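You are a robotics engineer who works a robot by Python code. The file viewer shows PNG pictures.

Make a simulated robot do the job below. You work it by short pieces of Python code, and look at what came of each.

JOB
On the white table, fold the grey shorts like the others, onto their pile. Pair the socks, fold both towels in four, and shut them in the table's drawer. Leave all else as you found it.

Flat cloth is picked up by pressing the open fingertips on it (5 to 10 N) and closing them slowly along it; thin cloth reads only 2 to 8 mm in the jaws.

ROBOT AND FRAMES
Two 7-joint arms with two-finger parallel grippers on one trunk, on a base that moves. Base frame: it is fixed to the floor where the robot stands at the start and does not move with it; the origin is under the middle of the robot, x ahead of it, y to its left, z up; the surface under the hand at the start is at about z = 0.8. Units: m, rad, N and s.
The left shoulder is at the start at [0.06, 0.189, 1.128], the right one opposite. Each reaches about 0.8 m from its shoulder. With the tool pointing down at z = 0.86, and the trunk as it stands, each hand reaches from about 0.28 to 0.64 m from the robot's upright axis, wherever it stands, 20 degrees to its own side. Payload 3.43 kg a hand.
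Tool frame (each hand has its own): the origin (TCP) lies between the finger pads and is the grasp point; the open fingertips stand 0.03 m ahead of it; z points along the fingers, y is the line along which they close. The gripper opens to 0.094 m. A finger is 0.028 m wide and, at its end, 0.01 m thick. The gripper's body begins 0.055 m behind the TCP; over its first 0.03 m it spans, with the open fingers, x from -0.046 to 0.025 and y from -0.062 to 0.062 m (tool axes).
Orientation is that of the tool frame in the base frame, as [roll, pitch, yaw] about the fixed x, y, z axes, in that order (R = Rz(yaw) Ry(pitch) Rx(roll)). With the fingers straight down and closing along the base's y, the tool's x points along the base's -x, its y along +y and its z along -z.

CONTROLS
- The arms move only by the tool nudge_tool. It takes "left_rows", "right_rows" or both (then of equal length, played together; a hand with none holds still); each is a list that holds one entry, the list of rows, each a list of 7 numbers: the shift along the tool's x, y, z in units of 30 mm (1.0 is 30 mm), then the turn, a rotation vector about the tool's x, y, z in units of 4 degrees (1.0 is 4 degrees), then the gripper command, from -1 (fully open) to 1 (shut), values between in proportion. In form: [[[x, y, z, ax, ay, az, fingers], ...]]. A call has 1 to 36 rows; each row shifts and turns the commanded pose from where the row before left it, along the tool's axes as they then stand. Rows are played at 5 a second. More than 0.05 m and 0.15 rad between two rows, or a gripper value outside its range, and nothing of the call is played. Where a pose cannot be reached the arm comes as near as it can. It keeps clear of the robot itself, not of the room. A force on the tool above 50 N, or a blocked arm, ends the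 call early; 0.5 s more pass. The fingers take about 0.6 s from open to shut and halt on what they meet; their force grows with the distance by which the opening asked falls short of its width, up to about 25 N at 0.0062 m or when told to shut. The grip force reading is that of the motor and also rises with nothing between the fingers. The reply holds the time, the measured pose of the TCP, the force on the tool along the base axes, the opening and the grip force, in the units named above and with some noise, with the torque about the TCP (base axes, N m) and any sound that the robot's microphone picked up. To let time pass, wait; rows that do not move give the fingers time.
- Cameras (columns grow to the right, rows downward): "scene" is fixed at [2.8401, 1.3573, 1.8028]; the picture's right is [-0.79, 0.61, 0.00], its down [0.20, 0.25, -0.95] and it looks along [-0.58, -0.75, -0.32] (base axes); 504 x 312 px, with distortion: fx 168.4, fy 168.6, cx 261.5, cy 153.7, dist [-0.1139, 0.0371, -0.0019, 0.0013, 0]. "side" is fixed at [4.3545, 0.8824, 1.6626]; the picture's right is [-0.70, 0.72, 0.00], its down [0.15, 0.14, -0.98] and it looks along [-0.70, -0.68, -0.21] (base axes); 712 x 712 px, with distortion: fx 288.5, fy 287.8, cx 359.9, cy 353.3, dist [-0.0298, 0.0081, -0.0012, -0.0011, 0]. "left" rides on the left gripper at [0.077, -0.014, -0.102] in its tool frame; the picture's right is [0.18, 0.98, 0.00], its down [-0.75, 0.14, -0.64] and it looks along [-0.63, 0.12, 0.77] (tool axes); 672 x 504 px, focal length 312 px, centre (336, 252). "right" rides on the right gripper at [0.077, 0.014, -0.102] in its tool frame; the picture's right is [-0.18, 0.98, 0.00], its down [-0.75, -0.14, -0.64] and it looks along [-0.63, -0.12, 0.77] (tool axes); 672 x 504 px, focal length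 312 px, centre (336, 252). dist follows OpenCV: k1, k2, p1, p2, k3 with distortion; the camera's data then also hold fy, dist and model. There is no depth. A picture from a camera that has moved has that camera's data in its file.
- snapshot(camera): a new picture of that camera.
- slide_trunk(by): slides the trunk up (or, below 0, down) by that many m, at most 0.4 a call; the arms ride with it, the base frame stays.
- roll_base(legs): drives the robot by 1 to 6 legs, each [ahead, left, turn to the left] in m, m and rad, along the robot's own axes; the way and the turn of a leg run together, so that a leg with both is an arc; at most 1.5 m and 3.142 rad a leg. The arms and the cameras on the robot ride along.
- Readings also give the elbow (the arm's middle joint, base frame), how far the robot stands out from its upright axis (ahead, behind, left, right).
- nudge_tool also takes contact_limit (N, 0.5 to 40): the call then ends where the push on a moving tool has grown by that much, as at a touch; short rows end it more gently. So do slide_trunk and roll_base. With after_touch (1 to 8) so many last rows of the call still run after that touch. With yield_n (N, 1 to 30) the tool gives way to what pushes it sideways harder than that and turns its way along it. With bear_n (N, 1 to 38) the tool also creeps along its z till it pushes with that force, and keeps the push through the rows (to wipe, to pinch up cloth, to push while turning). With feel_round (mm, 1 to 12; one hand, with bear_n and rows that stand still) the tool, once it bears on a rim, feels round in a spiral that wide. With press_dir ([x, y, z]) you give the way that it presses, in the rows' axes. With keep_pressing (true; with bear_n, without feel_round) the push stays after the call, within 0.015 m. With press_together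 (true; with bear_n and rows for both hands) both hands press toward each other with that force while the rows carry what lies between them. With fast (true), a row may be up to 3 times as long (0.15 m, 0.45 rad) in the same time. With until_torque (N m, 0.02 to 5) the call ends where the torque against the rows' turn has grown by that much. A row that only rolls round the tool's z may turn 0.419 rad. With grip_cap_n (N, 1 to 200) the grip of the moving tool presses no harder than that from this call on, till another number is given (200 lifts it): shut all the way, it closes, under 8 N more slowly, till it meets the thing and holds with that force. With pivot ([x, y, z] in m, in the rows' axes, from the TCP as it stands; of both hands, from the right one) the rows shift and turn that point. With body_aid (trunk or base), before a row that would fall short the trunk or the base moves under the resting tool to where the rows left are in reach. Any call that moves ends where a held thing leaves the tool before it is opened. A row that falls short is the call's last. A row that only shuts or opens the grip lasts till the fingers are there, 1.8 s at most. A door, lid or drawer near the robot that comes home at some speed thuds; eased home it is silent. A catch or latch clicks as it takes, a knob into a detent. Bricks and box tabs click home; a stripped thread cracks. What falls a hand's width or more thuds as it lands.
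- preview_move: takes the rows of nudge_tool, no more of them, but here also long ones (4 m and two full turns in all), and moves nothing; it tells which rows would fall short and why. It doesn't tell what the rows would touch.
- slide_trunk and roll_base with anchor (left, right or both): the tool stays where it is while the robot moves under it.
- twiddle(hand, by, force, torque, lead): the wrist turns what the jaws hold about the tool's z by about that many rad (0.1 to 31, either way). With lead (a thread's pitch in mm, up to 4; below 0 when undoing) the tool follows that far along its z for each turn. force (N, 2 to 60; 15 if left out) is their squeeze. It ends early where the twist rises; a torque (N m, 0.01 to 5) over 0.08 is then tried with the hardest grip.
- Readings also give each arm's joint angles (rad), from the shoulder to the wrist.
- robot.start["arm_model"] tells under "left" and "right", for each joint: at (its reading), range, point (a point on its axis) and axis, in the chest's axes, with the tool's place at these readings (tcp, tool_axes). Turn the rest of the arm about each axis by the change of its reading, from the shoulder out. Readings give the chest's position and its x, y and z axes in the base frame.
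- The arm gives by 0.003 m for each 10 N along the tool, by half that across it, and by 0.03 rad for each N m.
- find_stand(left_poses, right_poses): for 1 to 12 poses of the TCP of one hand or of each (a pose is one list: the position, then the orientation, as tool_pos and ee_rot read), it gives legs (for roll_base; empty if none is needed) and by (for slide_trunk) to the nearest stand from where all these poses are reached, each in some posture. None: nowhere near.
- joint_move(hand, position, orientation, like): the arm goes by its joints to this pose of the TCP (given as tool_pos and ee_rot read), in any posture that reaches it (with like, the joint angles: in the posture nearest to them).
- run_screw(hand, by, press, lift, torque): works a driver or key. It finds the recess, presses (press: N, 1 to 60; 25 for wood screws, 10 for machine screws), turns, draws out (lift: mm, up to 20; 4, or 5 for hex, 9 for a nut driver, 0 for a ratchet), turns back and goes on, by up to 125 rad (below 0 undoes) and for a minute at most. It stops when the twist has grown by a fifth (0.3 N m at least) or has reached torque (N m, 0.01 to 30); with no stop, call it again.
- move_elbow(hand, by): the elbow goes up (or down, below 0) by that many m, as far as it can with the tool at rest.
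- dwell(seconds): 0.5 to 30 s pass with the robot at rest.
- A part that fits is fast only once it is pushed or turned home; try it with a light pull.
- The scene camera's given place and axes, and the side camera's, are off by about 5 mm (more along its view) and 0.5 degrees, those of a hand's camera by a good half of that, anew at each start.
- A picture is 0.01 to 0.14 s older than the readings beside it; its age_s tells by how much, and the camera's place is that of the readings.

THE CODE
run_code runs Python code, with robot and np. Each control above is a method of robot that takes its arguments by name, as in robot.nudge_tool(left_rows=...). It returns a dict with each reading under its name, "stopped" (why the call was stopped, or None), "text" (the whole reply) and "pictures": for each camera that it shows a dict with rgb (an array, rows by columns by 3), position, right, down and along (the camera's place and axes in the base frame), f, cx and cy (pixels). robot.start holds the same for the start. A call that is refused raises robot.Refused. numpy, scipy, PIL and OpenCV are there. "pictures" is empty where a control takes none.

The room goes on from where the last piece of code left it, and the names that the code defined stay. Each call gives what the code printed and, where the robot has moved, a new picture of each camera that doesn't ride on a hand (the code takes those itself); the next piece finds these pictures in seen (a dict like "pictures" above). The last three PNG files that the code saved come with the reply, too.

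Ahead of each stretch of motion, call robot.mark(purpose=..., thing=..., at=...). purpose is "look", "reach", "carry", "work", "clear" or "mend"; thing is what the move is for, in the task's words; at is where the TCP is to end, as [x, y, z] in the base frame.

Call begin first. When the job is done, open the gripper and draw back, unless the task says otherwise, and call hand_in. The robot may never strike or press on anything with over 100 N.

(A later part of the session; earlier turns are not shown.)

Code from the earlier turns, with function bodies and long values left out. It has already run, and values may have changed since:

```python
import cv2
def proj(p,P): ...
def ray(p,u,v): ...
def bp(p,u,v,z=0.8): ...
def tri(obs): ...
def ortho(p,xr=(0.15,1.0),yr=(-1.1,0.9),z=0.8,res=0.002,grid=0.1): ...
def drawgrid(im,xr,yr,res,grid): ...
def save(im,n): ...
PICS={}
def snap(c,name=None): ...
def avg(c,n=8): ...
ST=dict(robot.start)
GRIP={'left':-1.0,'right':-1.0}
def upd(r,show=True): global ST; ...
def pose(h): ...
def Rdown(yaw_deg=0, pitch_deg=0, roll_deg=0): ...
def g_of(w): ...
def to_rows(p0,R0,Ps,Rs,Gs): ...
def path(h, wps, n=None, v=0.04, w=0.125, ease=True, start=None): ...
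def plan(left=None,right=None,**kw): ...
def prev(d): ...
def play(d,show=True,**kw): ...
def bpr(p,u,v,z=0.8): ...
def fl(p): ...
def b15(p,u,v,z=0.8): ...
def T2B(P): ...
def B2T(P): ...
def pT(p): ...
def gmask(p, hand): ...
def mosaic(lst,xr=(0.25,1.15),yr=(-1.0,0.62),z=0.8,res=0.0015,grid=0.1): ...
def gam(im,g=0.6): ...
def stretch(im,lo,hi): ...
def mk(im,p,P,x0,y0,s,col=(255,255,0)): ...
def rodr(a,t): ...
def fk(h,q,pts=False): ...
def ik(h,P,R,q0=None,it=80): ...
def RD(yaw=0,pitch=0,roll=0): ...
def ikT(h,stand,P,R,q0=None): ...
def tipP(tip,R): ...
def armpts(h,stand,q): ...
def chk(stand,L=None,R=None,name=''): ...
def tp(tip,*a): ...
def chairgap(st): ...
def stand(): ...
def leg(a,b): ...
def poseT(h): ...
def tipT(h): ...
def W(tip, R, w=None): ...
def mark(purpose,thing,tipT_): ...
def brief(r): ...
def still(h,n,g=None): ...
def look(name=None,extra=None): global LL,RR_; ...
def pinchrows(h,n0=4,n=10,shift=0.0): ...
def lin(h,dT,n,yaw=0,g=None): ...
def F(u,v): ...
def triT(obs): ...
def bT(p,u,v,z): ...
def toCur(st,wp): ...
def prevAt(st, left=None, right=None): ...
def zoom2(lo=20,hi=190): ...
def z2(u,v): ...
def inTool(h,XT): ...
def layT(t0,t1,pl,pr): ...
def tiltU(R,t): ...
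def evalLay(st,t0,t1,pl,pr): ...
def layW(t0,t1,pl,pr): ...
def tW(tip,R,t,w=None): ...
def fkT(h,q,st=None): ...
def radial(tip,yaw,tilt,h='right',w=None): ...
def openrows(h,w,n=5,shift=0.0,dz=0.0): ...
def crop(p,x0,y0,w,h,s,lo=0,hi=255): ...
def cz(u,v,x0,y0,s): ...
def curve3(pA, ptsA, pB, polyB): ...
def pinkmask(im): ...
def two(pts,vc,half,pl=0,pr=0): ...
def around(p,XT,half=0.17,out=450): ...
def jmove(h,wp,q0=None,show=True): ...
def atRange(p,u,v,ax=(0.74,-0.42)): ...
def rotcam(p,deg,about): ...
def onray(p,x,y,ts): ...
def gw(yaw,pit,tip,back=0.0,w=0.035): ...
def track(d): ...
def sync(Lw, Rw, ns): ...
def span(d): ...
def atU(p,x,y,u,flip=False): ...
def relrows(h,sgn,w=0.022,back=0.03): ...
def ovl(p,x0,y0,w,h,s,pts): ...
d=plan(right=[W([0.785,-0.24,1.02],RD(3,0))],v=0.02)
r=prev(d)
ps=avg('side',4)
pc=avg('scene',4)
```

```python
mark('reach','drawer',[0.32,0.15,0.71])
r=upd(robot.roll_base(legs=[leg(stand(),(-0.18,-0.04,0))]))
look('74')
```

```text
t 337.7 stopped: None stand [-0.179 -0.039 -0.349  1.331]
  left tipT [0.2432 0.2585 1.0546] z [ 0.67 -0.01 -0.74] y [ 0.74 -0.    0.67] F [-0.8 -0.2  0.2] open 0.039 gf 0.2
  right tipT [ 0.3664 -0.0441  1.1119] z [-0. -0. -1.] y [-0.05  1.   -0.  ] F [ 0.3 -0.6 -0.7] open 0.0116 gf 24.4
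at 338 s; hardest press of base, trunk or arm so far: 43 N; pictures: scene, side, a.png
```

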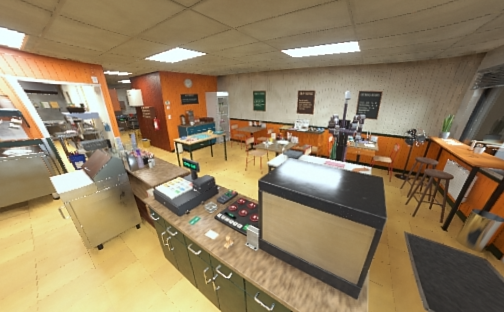

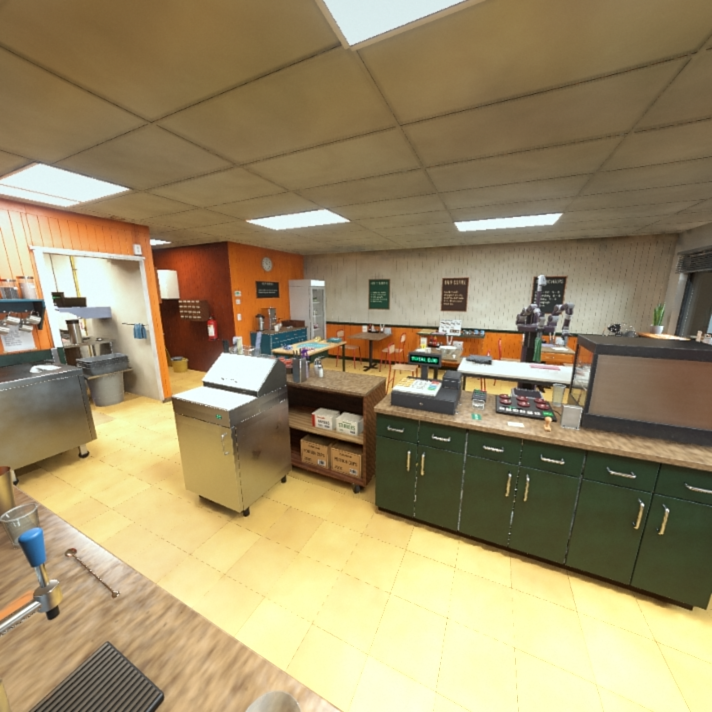

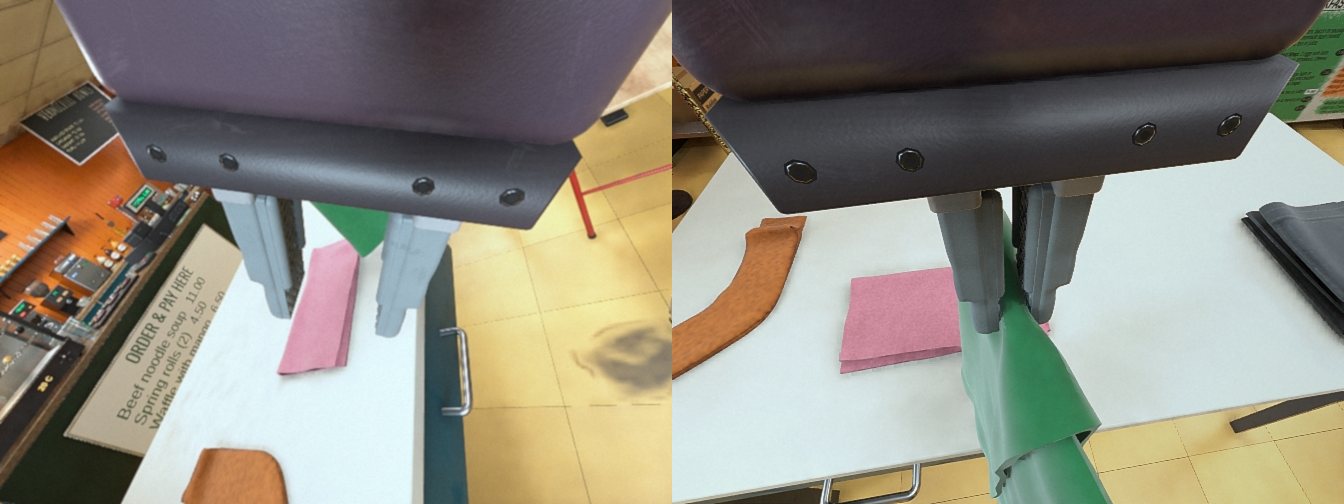

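```python
pl=avg('left',4); pr=avg('right',4); PICS['L74a']=pl; PICS['R74a']=pr
save(crop(pl,400,300,100,140,8),'b'); save(crop(pr,130,440,140,64,10),'c')
```

```text
at 342 s; hardest press of base, trunk or arm so far: 43 N; pictures: b.png, c.png
```

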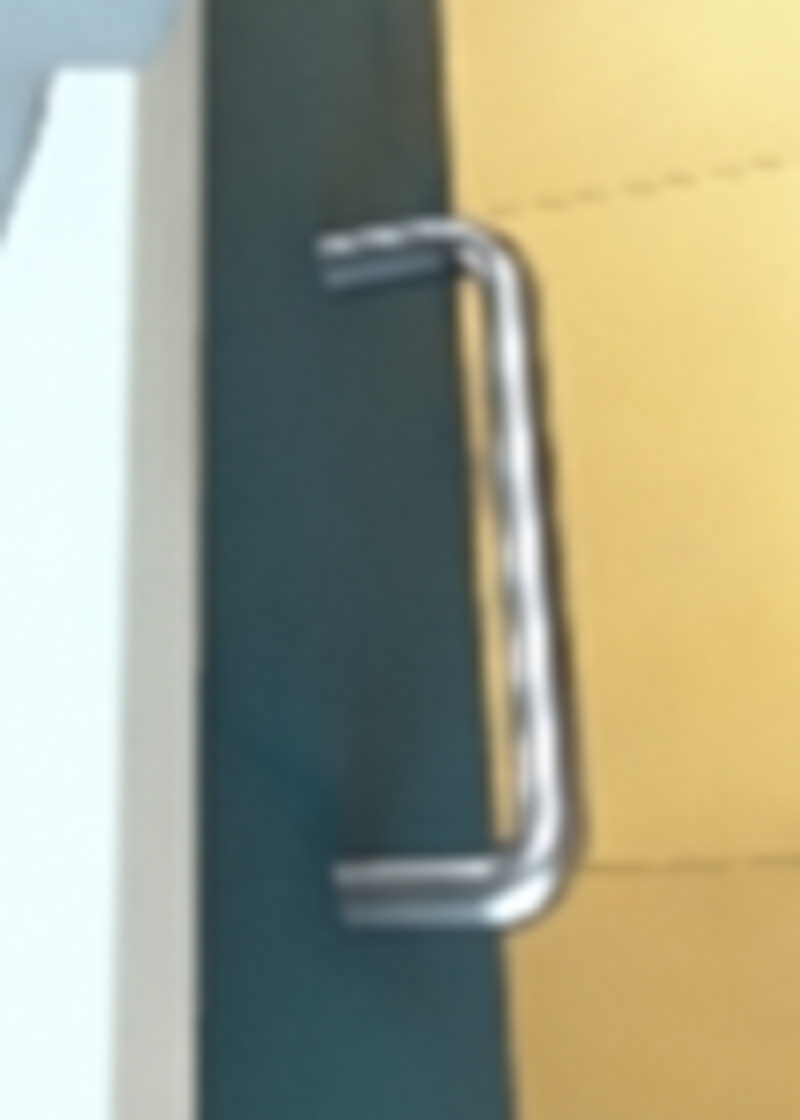

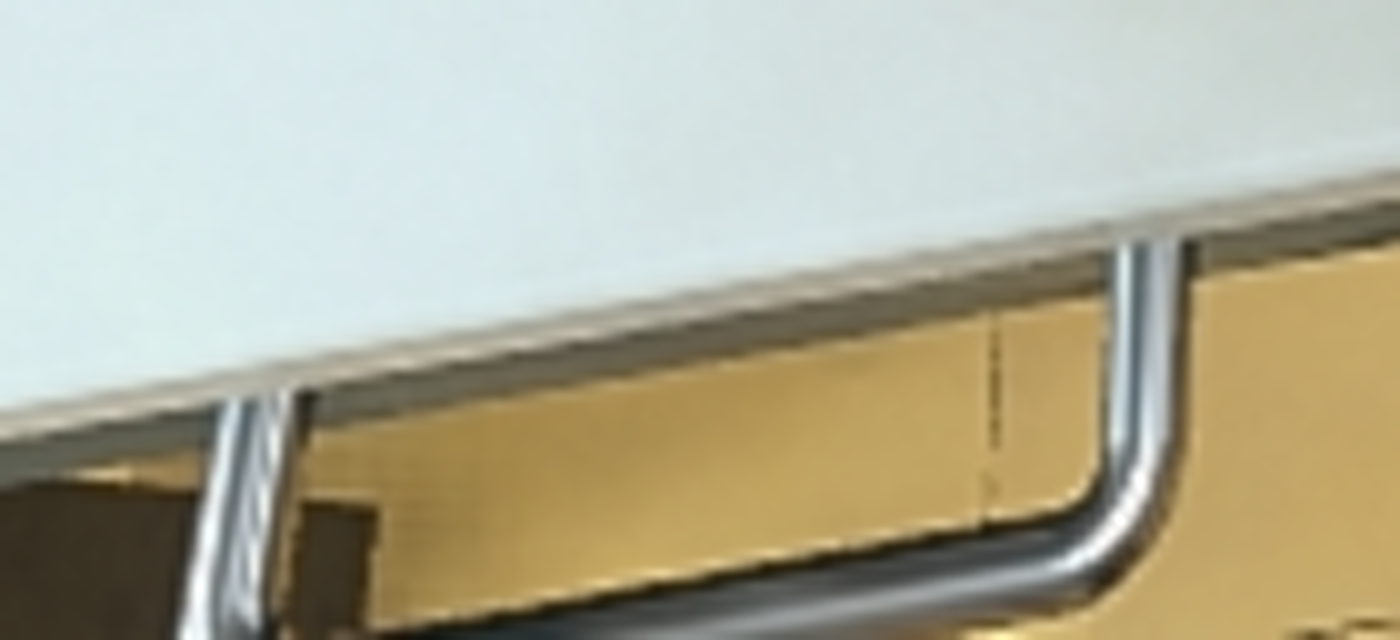

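```python
Lc=lambda x,y:(pl,400+x/8-0.5,300+y/8-0.5); Rc=lambda x,y:(pr,130+x/10-0.5,440+y/10-0.5)
print('right corner',triT([Lc(510,238),Rc(1140,555)]))
print('left corner',triT([Lc(556,888),Rc(212,715)]))
print('right root',triT([Lc(325,265),Rc(1150,235)]))
print('left root',triT([Lc(340,895),Rc(268,392)]))
print('table edge',bT(*Lc(135,100),0.80),bT(*Lc(112,1100),0.80),bT(*Rc(0,412),0.8),bT(*Rc(1400,168),0.8))
for nm,c in(('edge low',Lc(205,500)),('front low',Lc(475,500))):
    print(nm,atU(c[0],c[1],c[2],0.352,True),atU(c[0],c[1],c[2],0.362,True))
print('front right end',atU(pl,447,247,0.36,True))
```

```text
right corner (array([0.3236, 0.0856, 0.7109]), np.float64(1.7))
left corner (array([0.3234, 0.203 , 0.7161]), np.float64(2.0))
right root (array([0.3597, 0.0855, 0.7138]), np.float64(1.8))
left root (array([0.3584, 0.2033, 0.7179]), np.float64(2.6))
table edge [0.3535 0.0977 0.8   ] [0.3551 0.2555 0.8   ] [0.3473 0.1945 0.8   ] [0.3491 0.036  0.8   ]
edge low [0.352 0.162 0.779] [0.362 0.154 0.762]
front low [0.352 0.12  0.676] [0.362 0.11  0.653]
front right end [ 0.36  -0.131  0.672]
at 342 s; hardest press of base, trunk or arm so far: 43 N; pictures: none, as the robot has not moved
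```

```python
def hw(u,t=55,back=0.0,w=None,v=0.144,z=0.713,deep=0.016):
    R=tiltU(RD(-90),t); zz=R.apply([0,0,1]); return W(np.array([u,v,z])+zz*(deep-back),R,w)
for zc in(1.20,1.15,1.10):
    st=(-0.18,-0.04,0,zc)
    prevAt(st,[hw(0.3235,55,0.12),hw(0.3235),hw(0.25),hw(0.2),hw(0.15),hw(0.10),hw(0.05)],None)
for zc in(1.15,):
    st=(-0.18,-0.04,0,zc)
    for u in(0.15,0.2,0.25):
        prevAt(st,None,[W([u,-0.28,z],RD(3,0)) for z in(0.93,0.97,1.01,1.05,1.09)])
```

```text
(-0.18, -0.04, 0, 1.2) left hand would fall short: row 7 (row 7: the arm can't take that pose from this posture; short by 0.015 m and 0.0 rad; another posture of the arm reaches the last pose; )
(-0.18, -0.04, 0, 1.15) left hand would fall short: row 7 (row 7: the arm can't take that pose from this posture; short by 0.016 m and 0.0 rad; another posture of the arm reaches the last pose; )
(-0.18, -0.04, 0, 1.1) left hand would fall short: row 6, 7 (row 6: the arm would meet the robot's body; short by 0.009 m and 0.0 rad; the last pose is in reach with the trunk moved by 0.05 m; )
(-0.18, -0.04, 0, 1.15) every row is in reach
(-0.18, -0.04, 0, 1.15) every row is in reach
(-0.18, -0.04, 0, 1.15) right hand would fall short: row 5 (row 5: joint 6 at its end (1 is at the shoulder); short by 0.008 m and 0.0 rad; the last pose is in reach with the trunk moved by 0.05 m; )
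at 342 s; hardest press of base, trunk or arm so far: 43 N; pictures: scene, side
```

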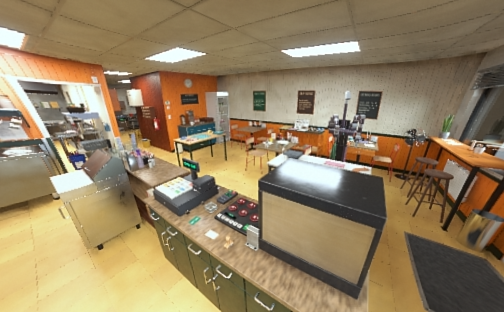

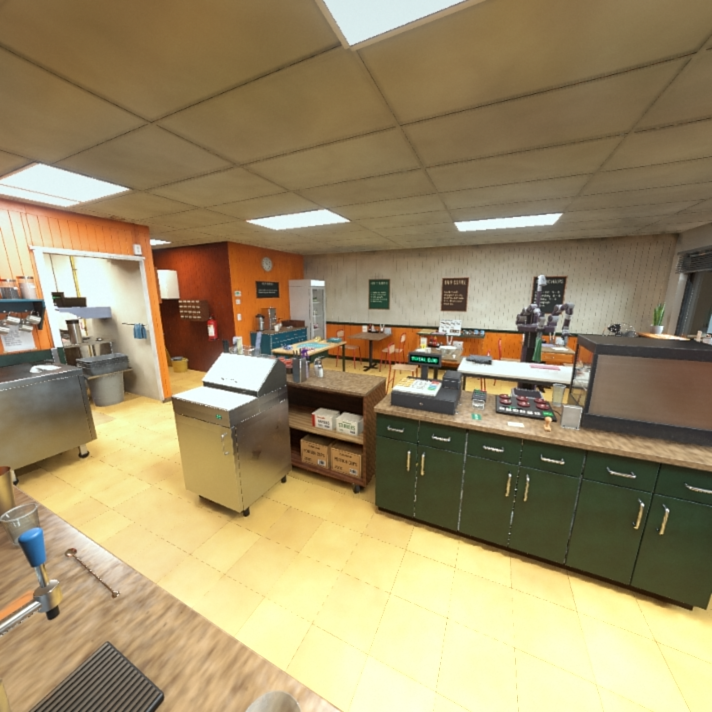

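```python
pre=hw(0.3235,55,0.085,0.032); tipPre=B2T(pre[0]+pre[1].apply([0,0,0.03])); print(tipPre)
Lw=[tW(tipPre+[0,0,0.15],RD(-90),55,0.032)]
Rw=[W([0.22,-0.12,1.09],RD(1,0))]
d=plan(left=Lw,right=Rw,v=0.02,w=0.1); r=prev(d)
if 'every row' in r['text']:
    play(d,False)
    upd(robot.slide_trunk(by=-0.15,anchor='right'))
    print(ST['right_joint angles'],ST['left_joint angles'])
    look('75')
```

```text
[0.26697851 0.144      0.75257677]
11 rows; every row is in reach
t 348.4 stopped: None stand [-0.178 -0.04  -0.355  1.184]
  left tipT [0.2678 0.1428 0.7527] z [ 0.82  0.   -0.57] y [ 0.57 -0.    0.82] F [-1.1 -0.5  0.4] open 0.033 gf 0.1
  right tipT [ 0.2206 -0.1203  1.0896] z [-0.    0.01 -1.  ] y [-0.02  1.    0.01] F [-0.1 -0.5 -0.7] open 0.0116 gf 24.8
[-0.312, 0.148, 0.307, 1.794, 0.009, 0.89, 0.284] [-0.023, 1.171, 0.827, 1.583, 0.024, -1.398, -1.562]
at 349 s; hardest press of base, trunk or arm so far: 43 N; pictures: scene, side, a.png
```

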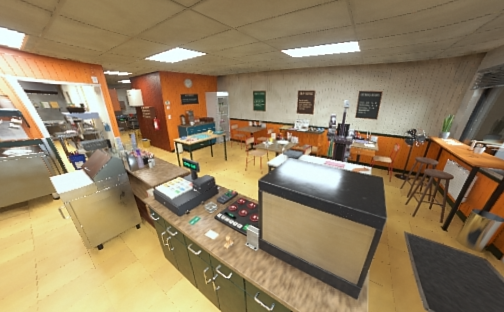

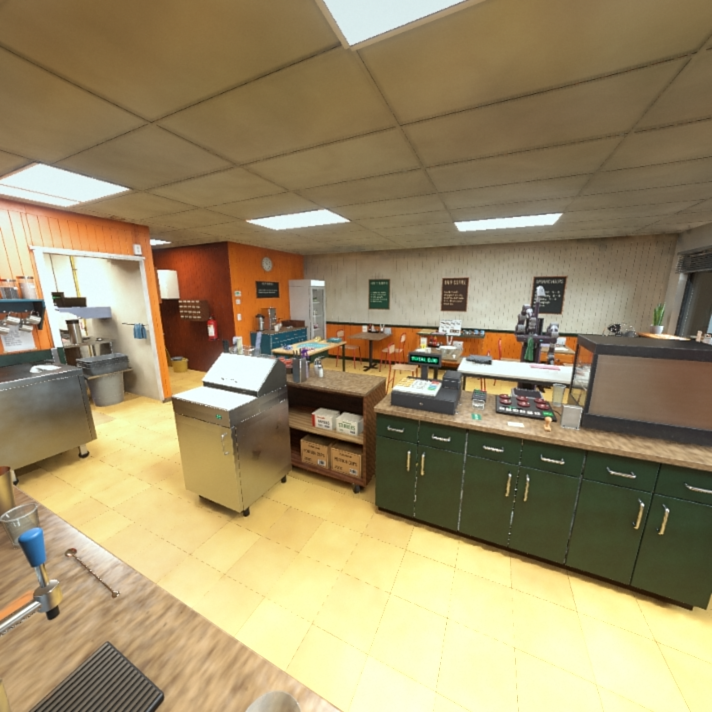

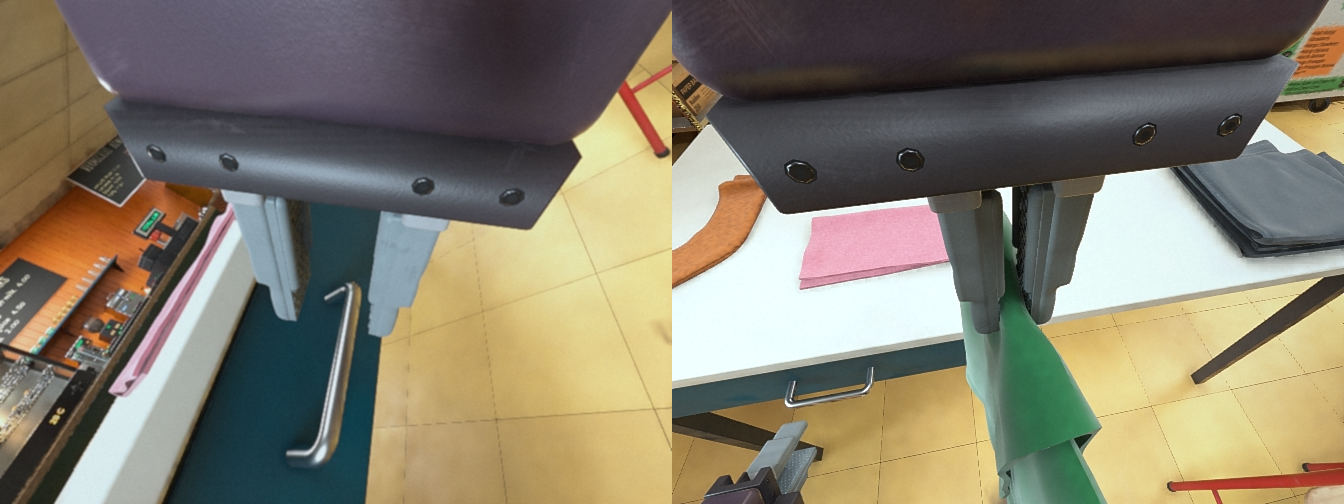

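```python
pl2=avg('left',4); PICS['L75a']=pl2
im=crop(pl2,250,260,160,230,5).copy()
for P in([0.3235,0.0856,0.713],[0.3235,0.144,0.713],[0.3235,0.203,0.713],[0.36,0.0856,0.713],[0.36,0.203,0.713]):
    q=F(*proj(pl2,T2B(np.array(P)))); cv2.circle(im,(int((q[0]-250+0.5)*5),int((q[1]-260+0.5)*5)),5,(255,0,0),-1)
save(im,'b')
print(triT([Lc(340,895),(pl2,288,459)]),triT([Lc(325,265),(pl2,326,298)]))
```

```text
(array([0.3673, 0.201 , 0.7078]), np.float64(0.7)) (array([0.3641, 0.0821, 0.7092]), np.float64(1.7))
at 349 s; hardest press of base, trunk or arm so far: 43 N; pictures: b.png
```

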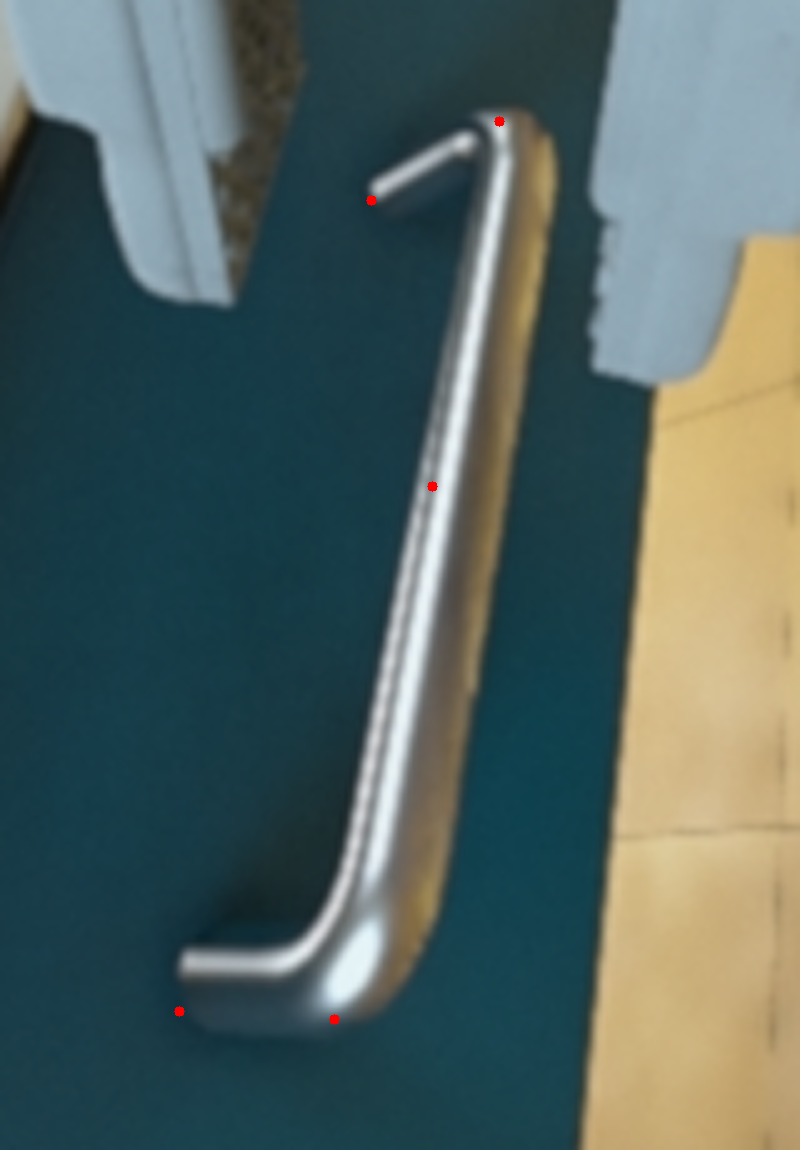

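```python
d=plan(left=[hw(0.326,55,0.0,0.032,0.143,0.708,0.017)],v=0.025); r=prev(d)
mark('reach','drawer',[0.34,0.143,0.70])
r=play(d)
if abs(np.linalg.norm(ST['left_ft_force']))<4:
    play({'left':pinchrows('left',0,3)})
look('76')
```

```text
5 rows; every row is in reach
t 350.2 stopped: None stand [-0.178 -0.04  -0.355  1.184]
  left tipT [0.3389 0.1422 0.6986] z [ 0.82 -0.   -0.57] y [0.57 0.   0.82] F [-1.4 -0.4  0.1] open 0.033 gf 0.1
  right tipT [ 0.2206 -0.1203  1.0897] z [-0.    0.01 -1.  ] y [-0.02  1.    0.01] F [ 0.2 -0.5 -0.5] open 0.0116 gf 24.2
t 351.7 stopped: None stand [-0.178 -0.04  -0.355  1.184]
  left tipT [0.3392 0.1428 0.6985] z [ 0.82 -0.   -0.57] y [0.57 0.   0.82] F [-1.4  0.8  3.3] open 0.0118 gf 25.6
  right tipT [ 0.2206 -0.1203  1.0896] z [-0.    0.01 -1.  ] y [-0.02  1.    0.01] F [ 0.2 -0.5 -0.7] open 0.0116 gf 24.5
at 352 s; hardest press of base, trunk or arm so far: 43 N; pictures: scene, side, a.png
```

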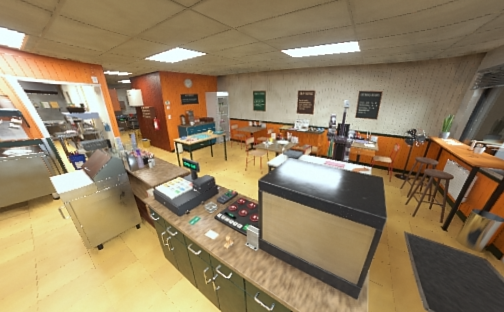

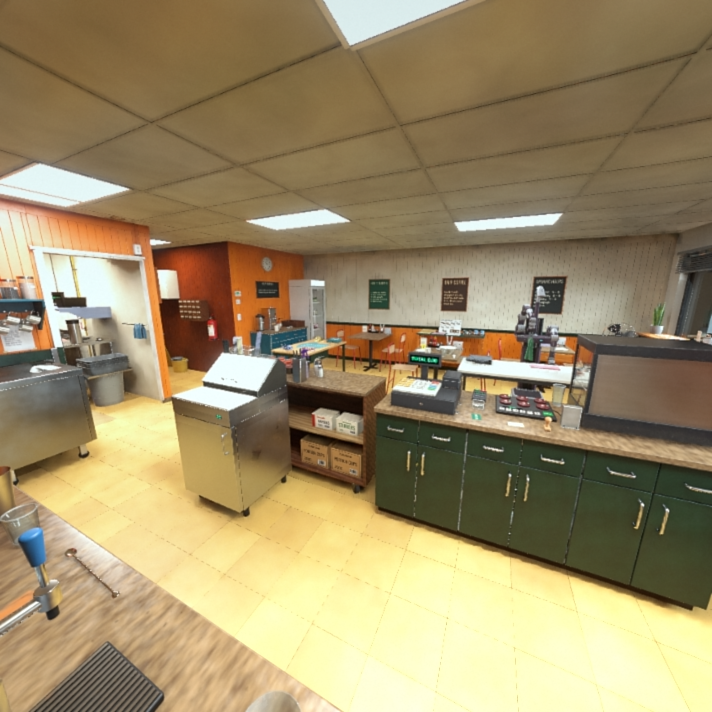

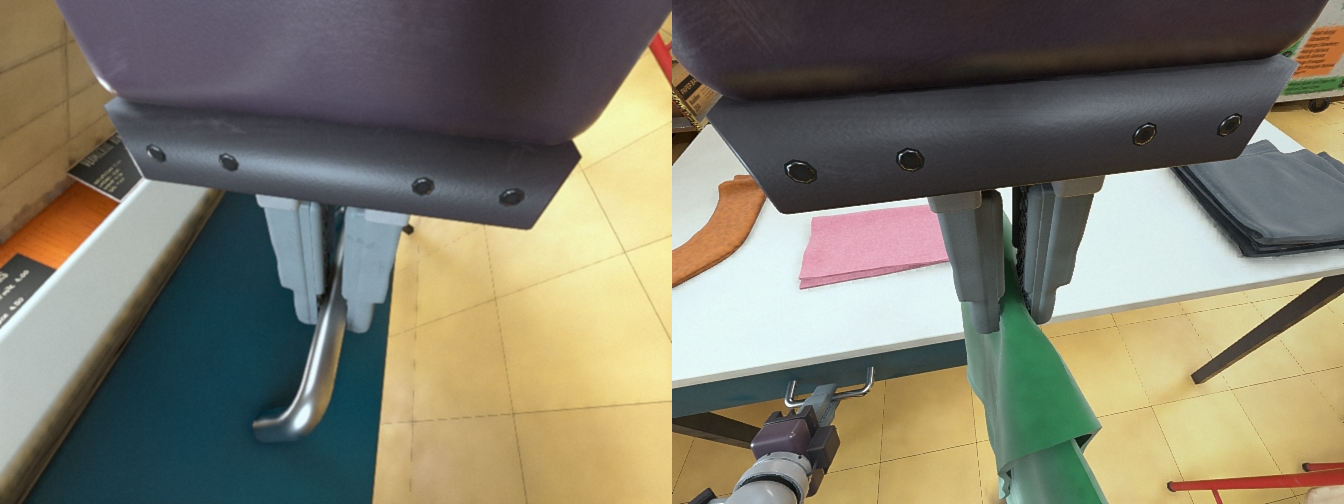

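```python
t0=tipT('left'); print(t0)
R0=poseT('left')[1]
d=plan(left=[W(t0+[-0.22,0,0.0005],R0)],v=0.012); r=prev(d)
prevAt(stand(),[W(t0+[-x,0,0],R0) for x in(0.22,0.24,0.26,0.28,0.30)],None)
mark('work','drawer',t0+[-0.22,0,0])
r=play(d,yield_n=8); print(r['text'][-600:])
look('77')
```

```text
[0.33922286 0.14284987 0.69848302]
20 rows; every row is in reach
(np.float64(-0.178344676375695), np.float64(-0.0400168265664409), np.float64(-0.35487216843285907), np.float64(1.1835)) left hand would fall short: row 4, 5 (row 4: the arm can't take that pose from this posture; short by 0.023 m and 0.0 rad; another posture of the arm reaches the last pose; )
t 356.2 stopped: None stand [-0.176 -0.04  -0.355  1.183]
  left tipT [0.1259 0.1422 0.6972] z [ 0.82 -0.   -0.57] y [0.57 0.01 0.82] F [11.8 -1.2 -4.5] open 0.0118 gf 25.9
  right tipT [ 0.2213 -0.1201  1.0893] z [ 0. -0. -1.] y [-0.02  1.   -0.  ] F [ 0.1 -0.3 -0.7] open 0.0116 gf 24.5
.2, -0.3, -0.7]
right_ft_torque: [0.04, 0.02, 0.01]
right_opening: 0.0116
right_gripper_force: 24.5
right_joint angles: [-0.319, 0.143, 0.307, 1.798, -0.002, 0.888, 0.298]
right_elbow: [0.0591, -0.1831, 1.4689]
left joints allow a turn about the tool's z of: [1.396, -4.363]
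trunk travel left (down, up): [-0.753, 0.237]
robot x, y, heading: [-0.16, -0.0996, 0.323]
stands out: [0.45, 0.25, 0.29, 0.27]
chest position: [-0.1537, -0.0953, 1.1832]
chest axes: [[0.9475, 0.3197, -0.003], [-0.3197, 0.9475, -0.0005], [0.0027, 0.0014, 1.0]]
hardest press of base, trunk or arm so far: 43 N
stops so far: 1
at 356 s; hardest press of base, trunk or arm so far: 43 N; pictures: scene, side, a.png
```

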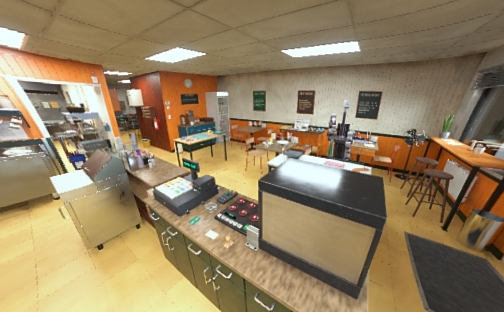

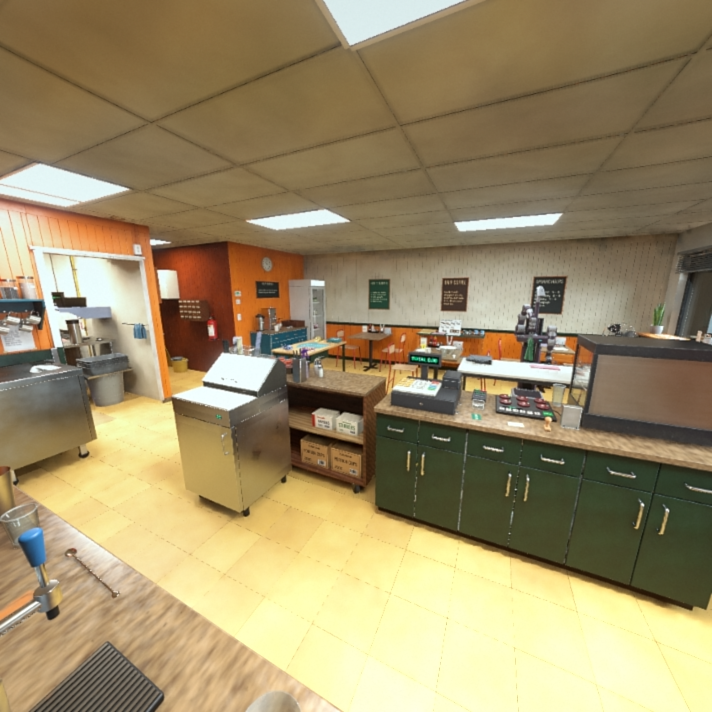

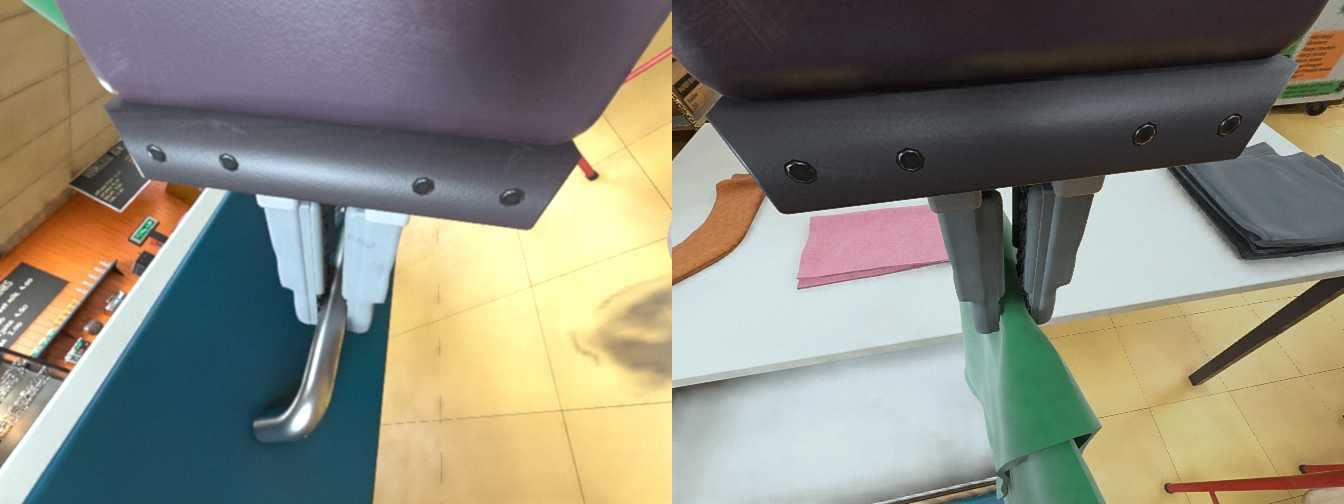

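```python
rows=lin('left',[-0.042,0,0],5); r=prev({'left':rows})
r=play({'left':rows},contact_limit=12)
look('78')
pr=avg('right',4); PICS['R78a']=pr
save(crop(pr,0,320,360,184,4,60,255),'b')
```

```text
5 rows; left hand would fall short: row 5 (row 5: the arm can't take that pose from this posture; short by 0.004 m and 0.0 rad; another posture of the arm reaches the last pose; with body_aid the robot looks for a place from which the rows are in reach)
t 359.4 stopped: None stand [-0.177 -0.04  -0.355  1.182]
  left tipT [0.0867 0.1411 0.6963] z [ 0.82 -0.   -0.57] y [0.57 0.01 0.82] F [ 9.4 -2.1 -7.5] open 0.0118 gf 24.7
  right tipT [ 0.2212 -0.1205  1.0892] z [-0.  0. -1.] y [-0.02  1.    0.  ] F [ 0.2 -0.5 -0.6] open 0.0116 gf 24.2
at 361 s; hardest press of base, trunk or arm so far: 43 N; pictures: scene, side, a.png, b.png
```

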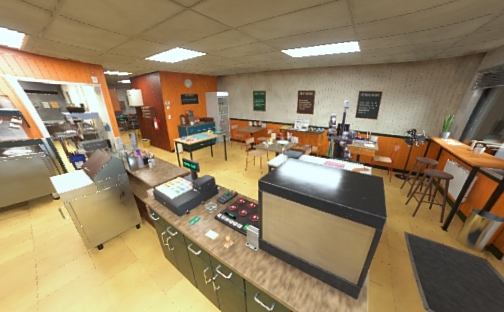

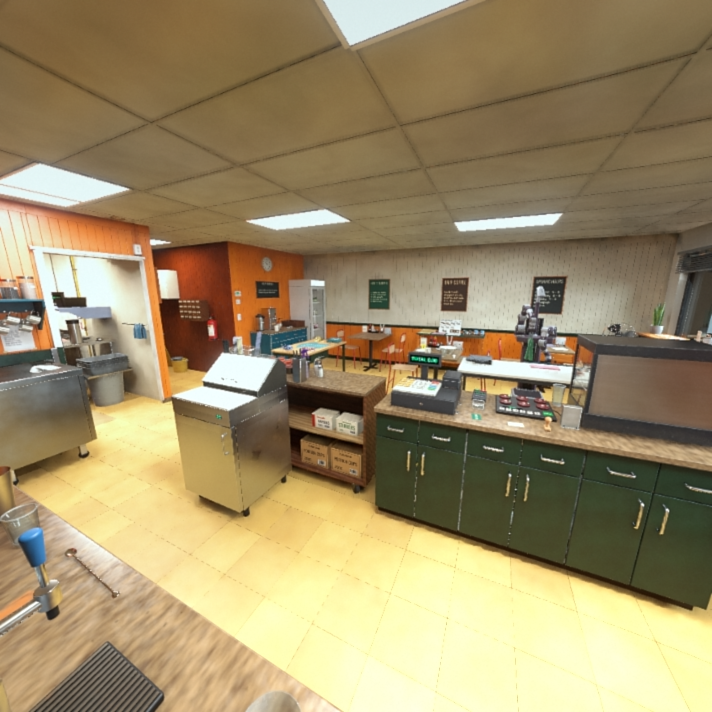

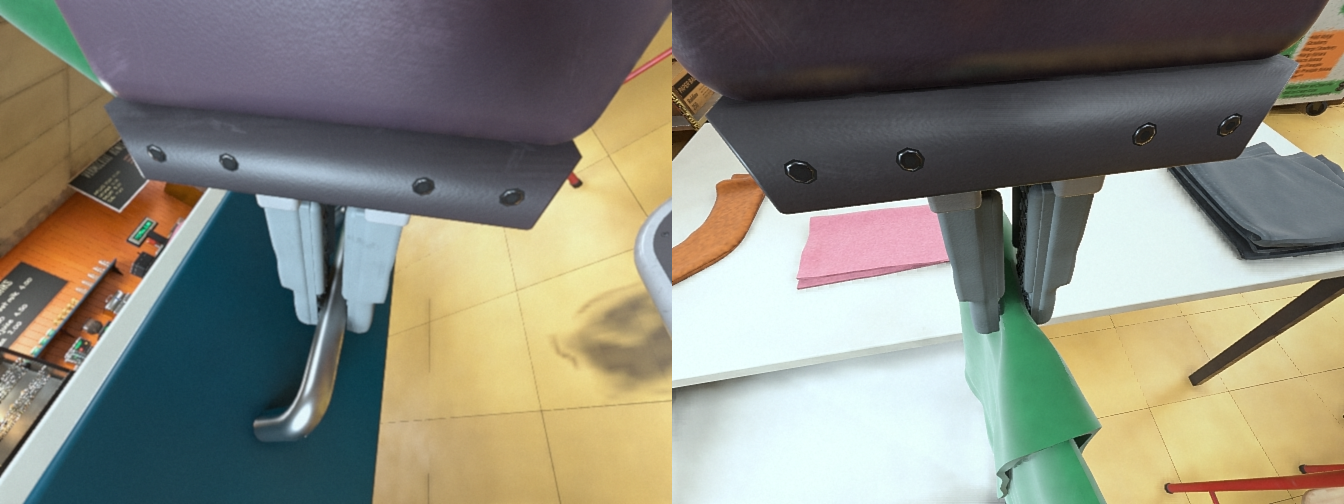

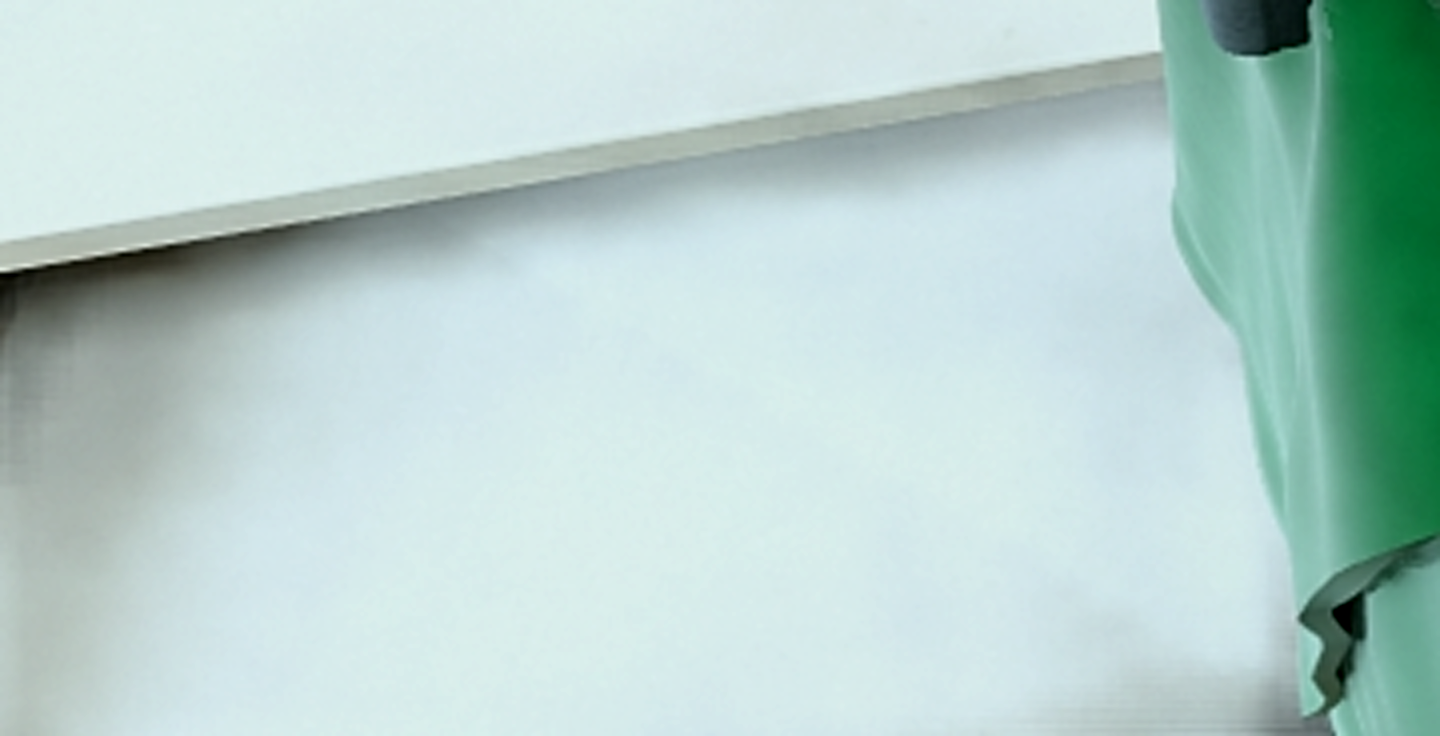

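```python
print(ST['left_joint angles'])
t1=tipT('left')
for name,Lw in {'a':[tW(t1+[-0.022,0,0.018],RD(-90),50,0.036),tW([0.07,0.17,0.82],RD(-90),42,0.04),tW([0.20,0.30,0.96],RD(-80,22),15,0.05)],
                'b':[tW(t1+[-0.022,0,0.018],RD(-90),48,0.036),tW([0.07,0.17,0.82],RD(-90),42,0.04),tW([0.18,0.32,0.96],RD(-90,20),25,0.05)]}.items():
    g=GRIP['left']; GRIP['left']=g_of(0.036)
    d=plan(left=Lw,v=0.035,w=0.11); GRIP['left']=g; print(name); r=prev(d); globals()['d_'+name]=d
```

```text
[-0.565, 1.56, 1.091, 1.389, 0.468, -1.758, -1.115]
a
13 rows; left hand would fall short: row 1, 4, 5, 6, 7, 8, 9, 10, 11, 12, 13 (row 1: the arm would meet the robot's body; short by 0.017 m and 0.052 rad; another posture of the arm reaches the last pose; with body_aid the robot looks for a place from which the rows are in reach)
b
13 rows; left hand would fall short: row 1, 4, 5, 6, 7, 8, 9, 10, 11, 12, 13 (row 1: the arm would meet the robot's body; short by 0.012 m and 0.052 rad; another posture of the arm reaches the last pose; with body_aid the robot looks for a place from which the rows are in reach)
at 361 s; hardest press of base, trunk or arm so far: 43 N; pictures: scene, side
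```

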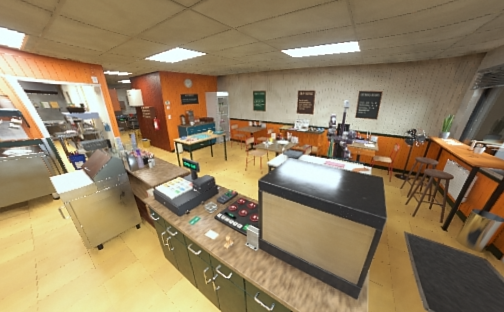

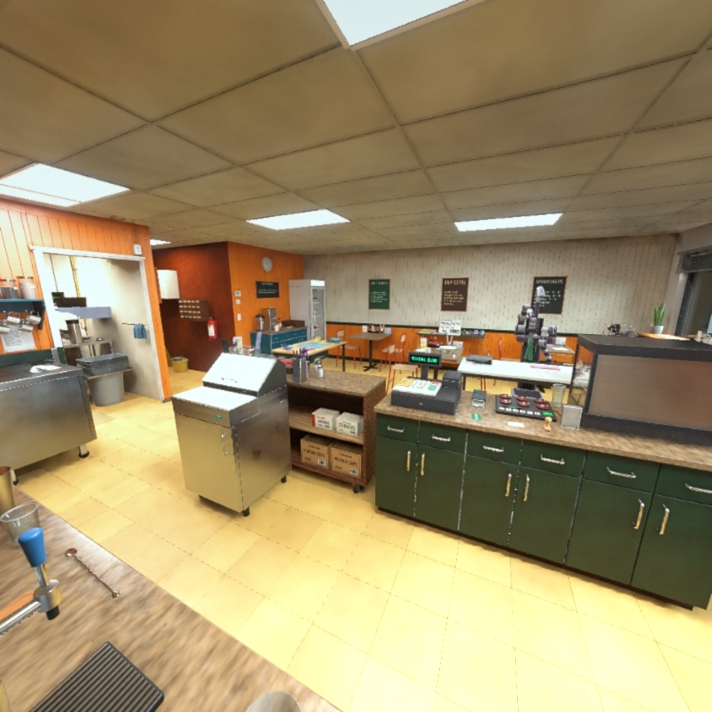

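```python
bar=t1-poseT('left')[1].apply([0,0,0.017]); print('bar',bar)
def hb(t,back,w=0.034): return hw(bar[0],t,back,w,bar[1],bar[2],0.017)
cands={'a':[hb(42,0.008),hb(30,0.035),tW([0.075,0.16,0.82],RD(-90),22,0.04),tW([0.20,0.30,0.96],RD(-80,22),15,0.05)],
       'b':[hb(40,0.008),hb(28,0.035),tW([0.085,0.17,0.82],RD(-90),25,0.04),tW([0.20,0.30,0.95],RD(-90,15),35,0.05)],
       'c':[hb(40,0.008),hb(28,0.035),tW([0.085,0.17,0.82],RD(-90),25,0.04)]}
for name,Lw in cands.items():
    g=GRIP['left']; GRIP['left']=g_of(0.034)
    d=plan(left=Lw,v=0.03,w=0.1); GRIP['left']=g; print(name); r=prev(d); globals()['d_'+name]=d
```

```text
bar [0.07280402 0.14115159 0.70606151]
a
17 rows; left hand would fall short: row 6, 7, 8, 9, 10, 11, 12, 13, 14, 15, 16, 17 (row 6: the arm would meet the robot's body; short by 0.025 m and 0.035 rad; another posture of the arm reaches the last pose; with body_aid the robot looks for a place from which the rows are in reach)
b
17 rows; left hand would fall short: row 6, 7, 8, 9, 10, 11, 12, 13, 14, 15, 16, 17 (row 6: the arm would meet the robot's body; short by 0.019 m and 0.052 rad; another posture of the arm reaches the last pose; with body_aid the robot looks for a place from which the rows are in reach)
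c
10 rows; left hand would fall short: row 7, 8, 9, 10 (row 7: the arm would meet the robot's body; short by 0.021 m and 0.017 rad; the last pose is in reach with the trunk moved by 0.1 m; with body_aid the robot looks for a place from which the rows are in reach)
at 361 s; hardest press of base, trunk or arm so far: 43 N; pictures: scene, side
```

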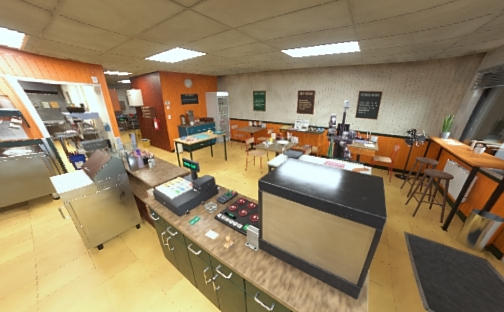

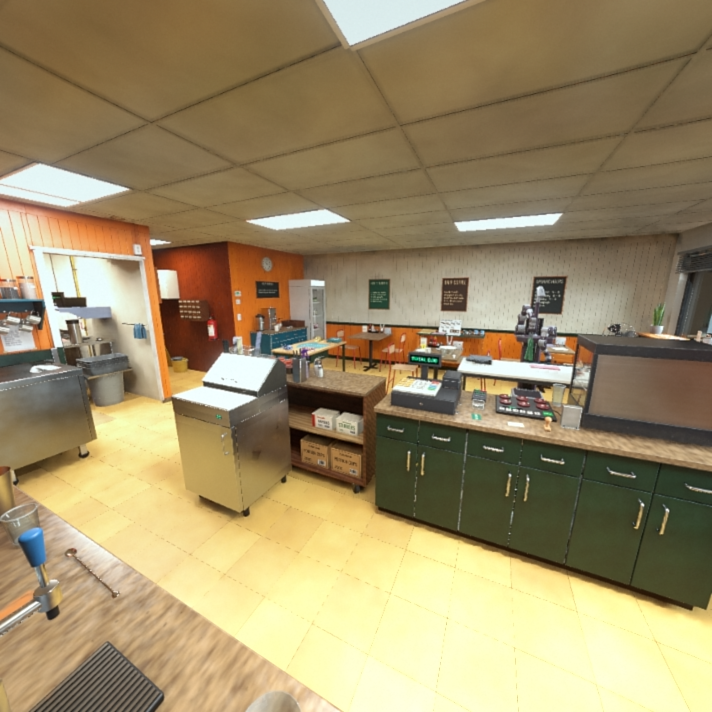

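```python
cands={'a':[hb(40,0.008),hb(24,0.03),tW([0.073,0.155,0.775],RD(-90),6,0.034),tW([0.12,0.22,0.85],RD(-90,8),6,0.04),tW([0.22,0.32,0.95],RD(-85,22),15,0.05)],
       'b':[hb(40,0.008),hb(24,0.03),tW([0.073,0.155,0.775],RD(-90),6,0.034),tW([0.14,0.22,0.84],RD(-90,5),15,0.04),tW([0.26,0.32,0.93],RD(-90,15),32,0.05)],
       'c':[hb(40,0.008),hb(24,0.03),tW([0.073,0.155,0.775],RD(-90),6,0.034),tW([0.14,0.22,0.84],RD(-90,0),8,0.04)]}
for name,Lw in cands.items():
    g=GRIP['left']; GRIP['left']=g_of(0.034)
    d=plan(left=Lw,v=0.03,w=0.1); GRIP['left']=g; print(name); r=prev(d); globals()['d_'+name]=d
```

```text
a
20 rows; left hand would fall short: row 7, 8, 9, 10, 11, 12, 13, 14, 15, 16, 17, 18, 19, 20 (row 7: the arm would meet the robot's body; short by 0.007 m and 0.052 rad; another posture of the arm reaches the last pose; with body_aid the robot looks for a place from which the rows are in reach)
b
20 rows; left hand would fall short: row 7, 8, 9, 10, 11, 12, 13, 14, 15, 16, 17, 18, 19, 20 (row 7: the arm would meet the robot's body; short by 0.007 m and 0.052 rad; another posture of the arm reaches the last pose; with body_aid the robot looks for a place from which the rows are in reach)
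c
14 rows; left hand would fall short: row 7, 8, 9, 10, 11, 12, 13, 14 (row 7: the arm would meet the robot's body; short by 0.007 m and 0.052 rad; another posture of the arm reaches the last pose; with body_aid the robot looks for a place from which the rows are in reach)
at 361 s; hardest press of base, trunk or arm so far: 43 N; pictures: scene, side
```

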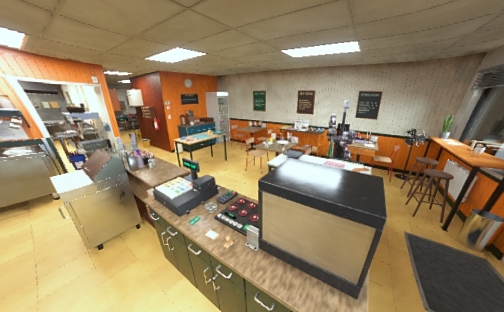

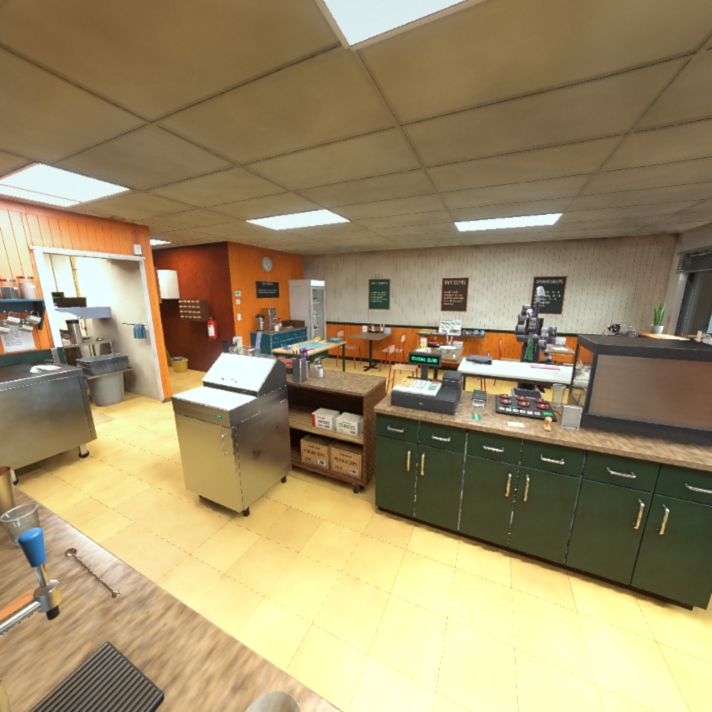

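```python
print('elbow',B2T(ST['left_elbow']))
print(armpts('left',stand(),np.array(ST['left_joint angles'])).round(3)[::2])
cands={'a':[hb(38,0.006),hb(18,0.022),tW([0.078,0.145,0.735],RD(-90),0,0.034),tW([0.080,0.16,0.79],RD(-90),-8,0.034),tW([0.14,0.22,0.84],RD(-90,0),0,0.04)],
       'b':[hb(40,0.008),hb(24,0.03),tW([0.073,0.21,0.735],RD(-90,15),15,0.034),tW([0.075,0.27,0.79],RD(-90,22),12,0.034),tW([0.20,0.32,0.92],RD(-90,22),15,0.04)],
       'c':[hb(40,0.008),hb(24,0.03),tW([0.073,0.26,0.735],RD(-90,10),15,0.034),tW([0.075,0.34,0.79],RD(-90,20),12,0.034),tW([0.20,0.34,0.92],RD(-90,22),15,0.04)]}
for name,Lw in cands.items():
    g=GRIP['left']; GRIP['left']=g_of(0.034)
    d=plan(left=Lw,v=0.03,w=0.1); GRIP['left']=g; print(name); r=prev(d); globals()['d_'+name]=d
```

```text
elbow [0.05211219 0.03800447 1.0269    ]
[[-0.117  0.147  1.082]
 [-0.118  0.147  1.122]
 [-0.118  0.147  1.162]
 [-0.118  0.147  1.182]
 [-0.064  0.112  1.183]
 [-0.011  0.078  1.184]
 [ 0.016  0.061  1.184]
 [ 0.031  0.051  1.122]
 [ 0.046  0.042  1.059]
 [ 0.053  0.037  1.028]
 [ 0.038  0.047  0.995]
 [ 0.022  0.057  0.963]
 [ 0.015  0.062  0.947]
 [-0.034  0.093  0.901]
 [-0.082  0.124  0.855]
 [-0.106  0.14   0.832]
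 [-0.083  0.14   0.816]
 [-0.06   0.14   0.8  ]
 [-0.049  0.14   0.792]
 [-0.022  0.14   0.774]
 [ 0.004  0.14   0.756]
 [ 0.017  0.14   0.747]
 [ 0.035  0.14   0.734]
 [ 0.053  0.14   0.722]
 [-0.022  0.217  0.773]]
a
16 rows; every row is in reach
b
19 rows; every row is in reach
c
20 rows; every row is in reach
at 361 s; hardest press of base, trunk or arm so far: 43 N; pictures: scene, side
```

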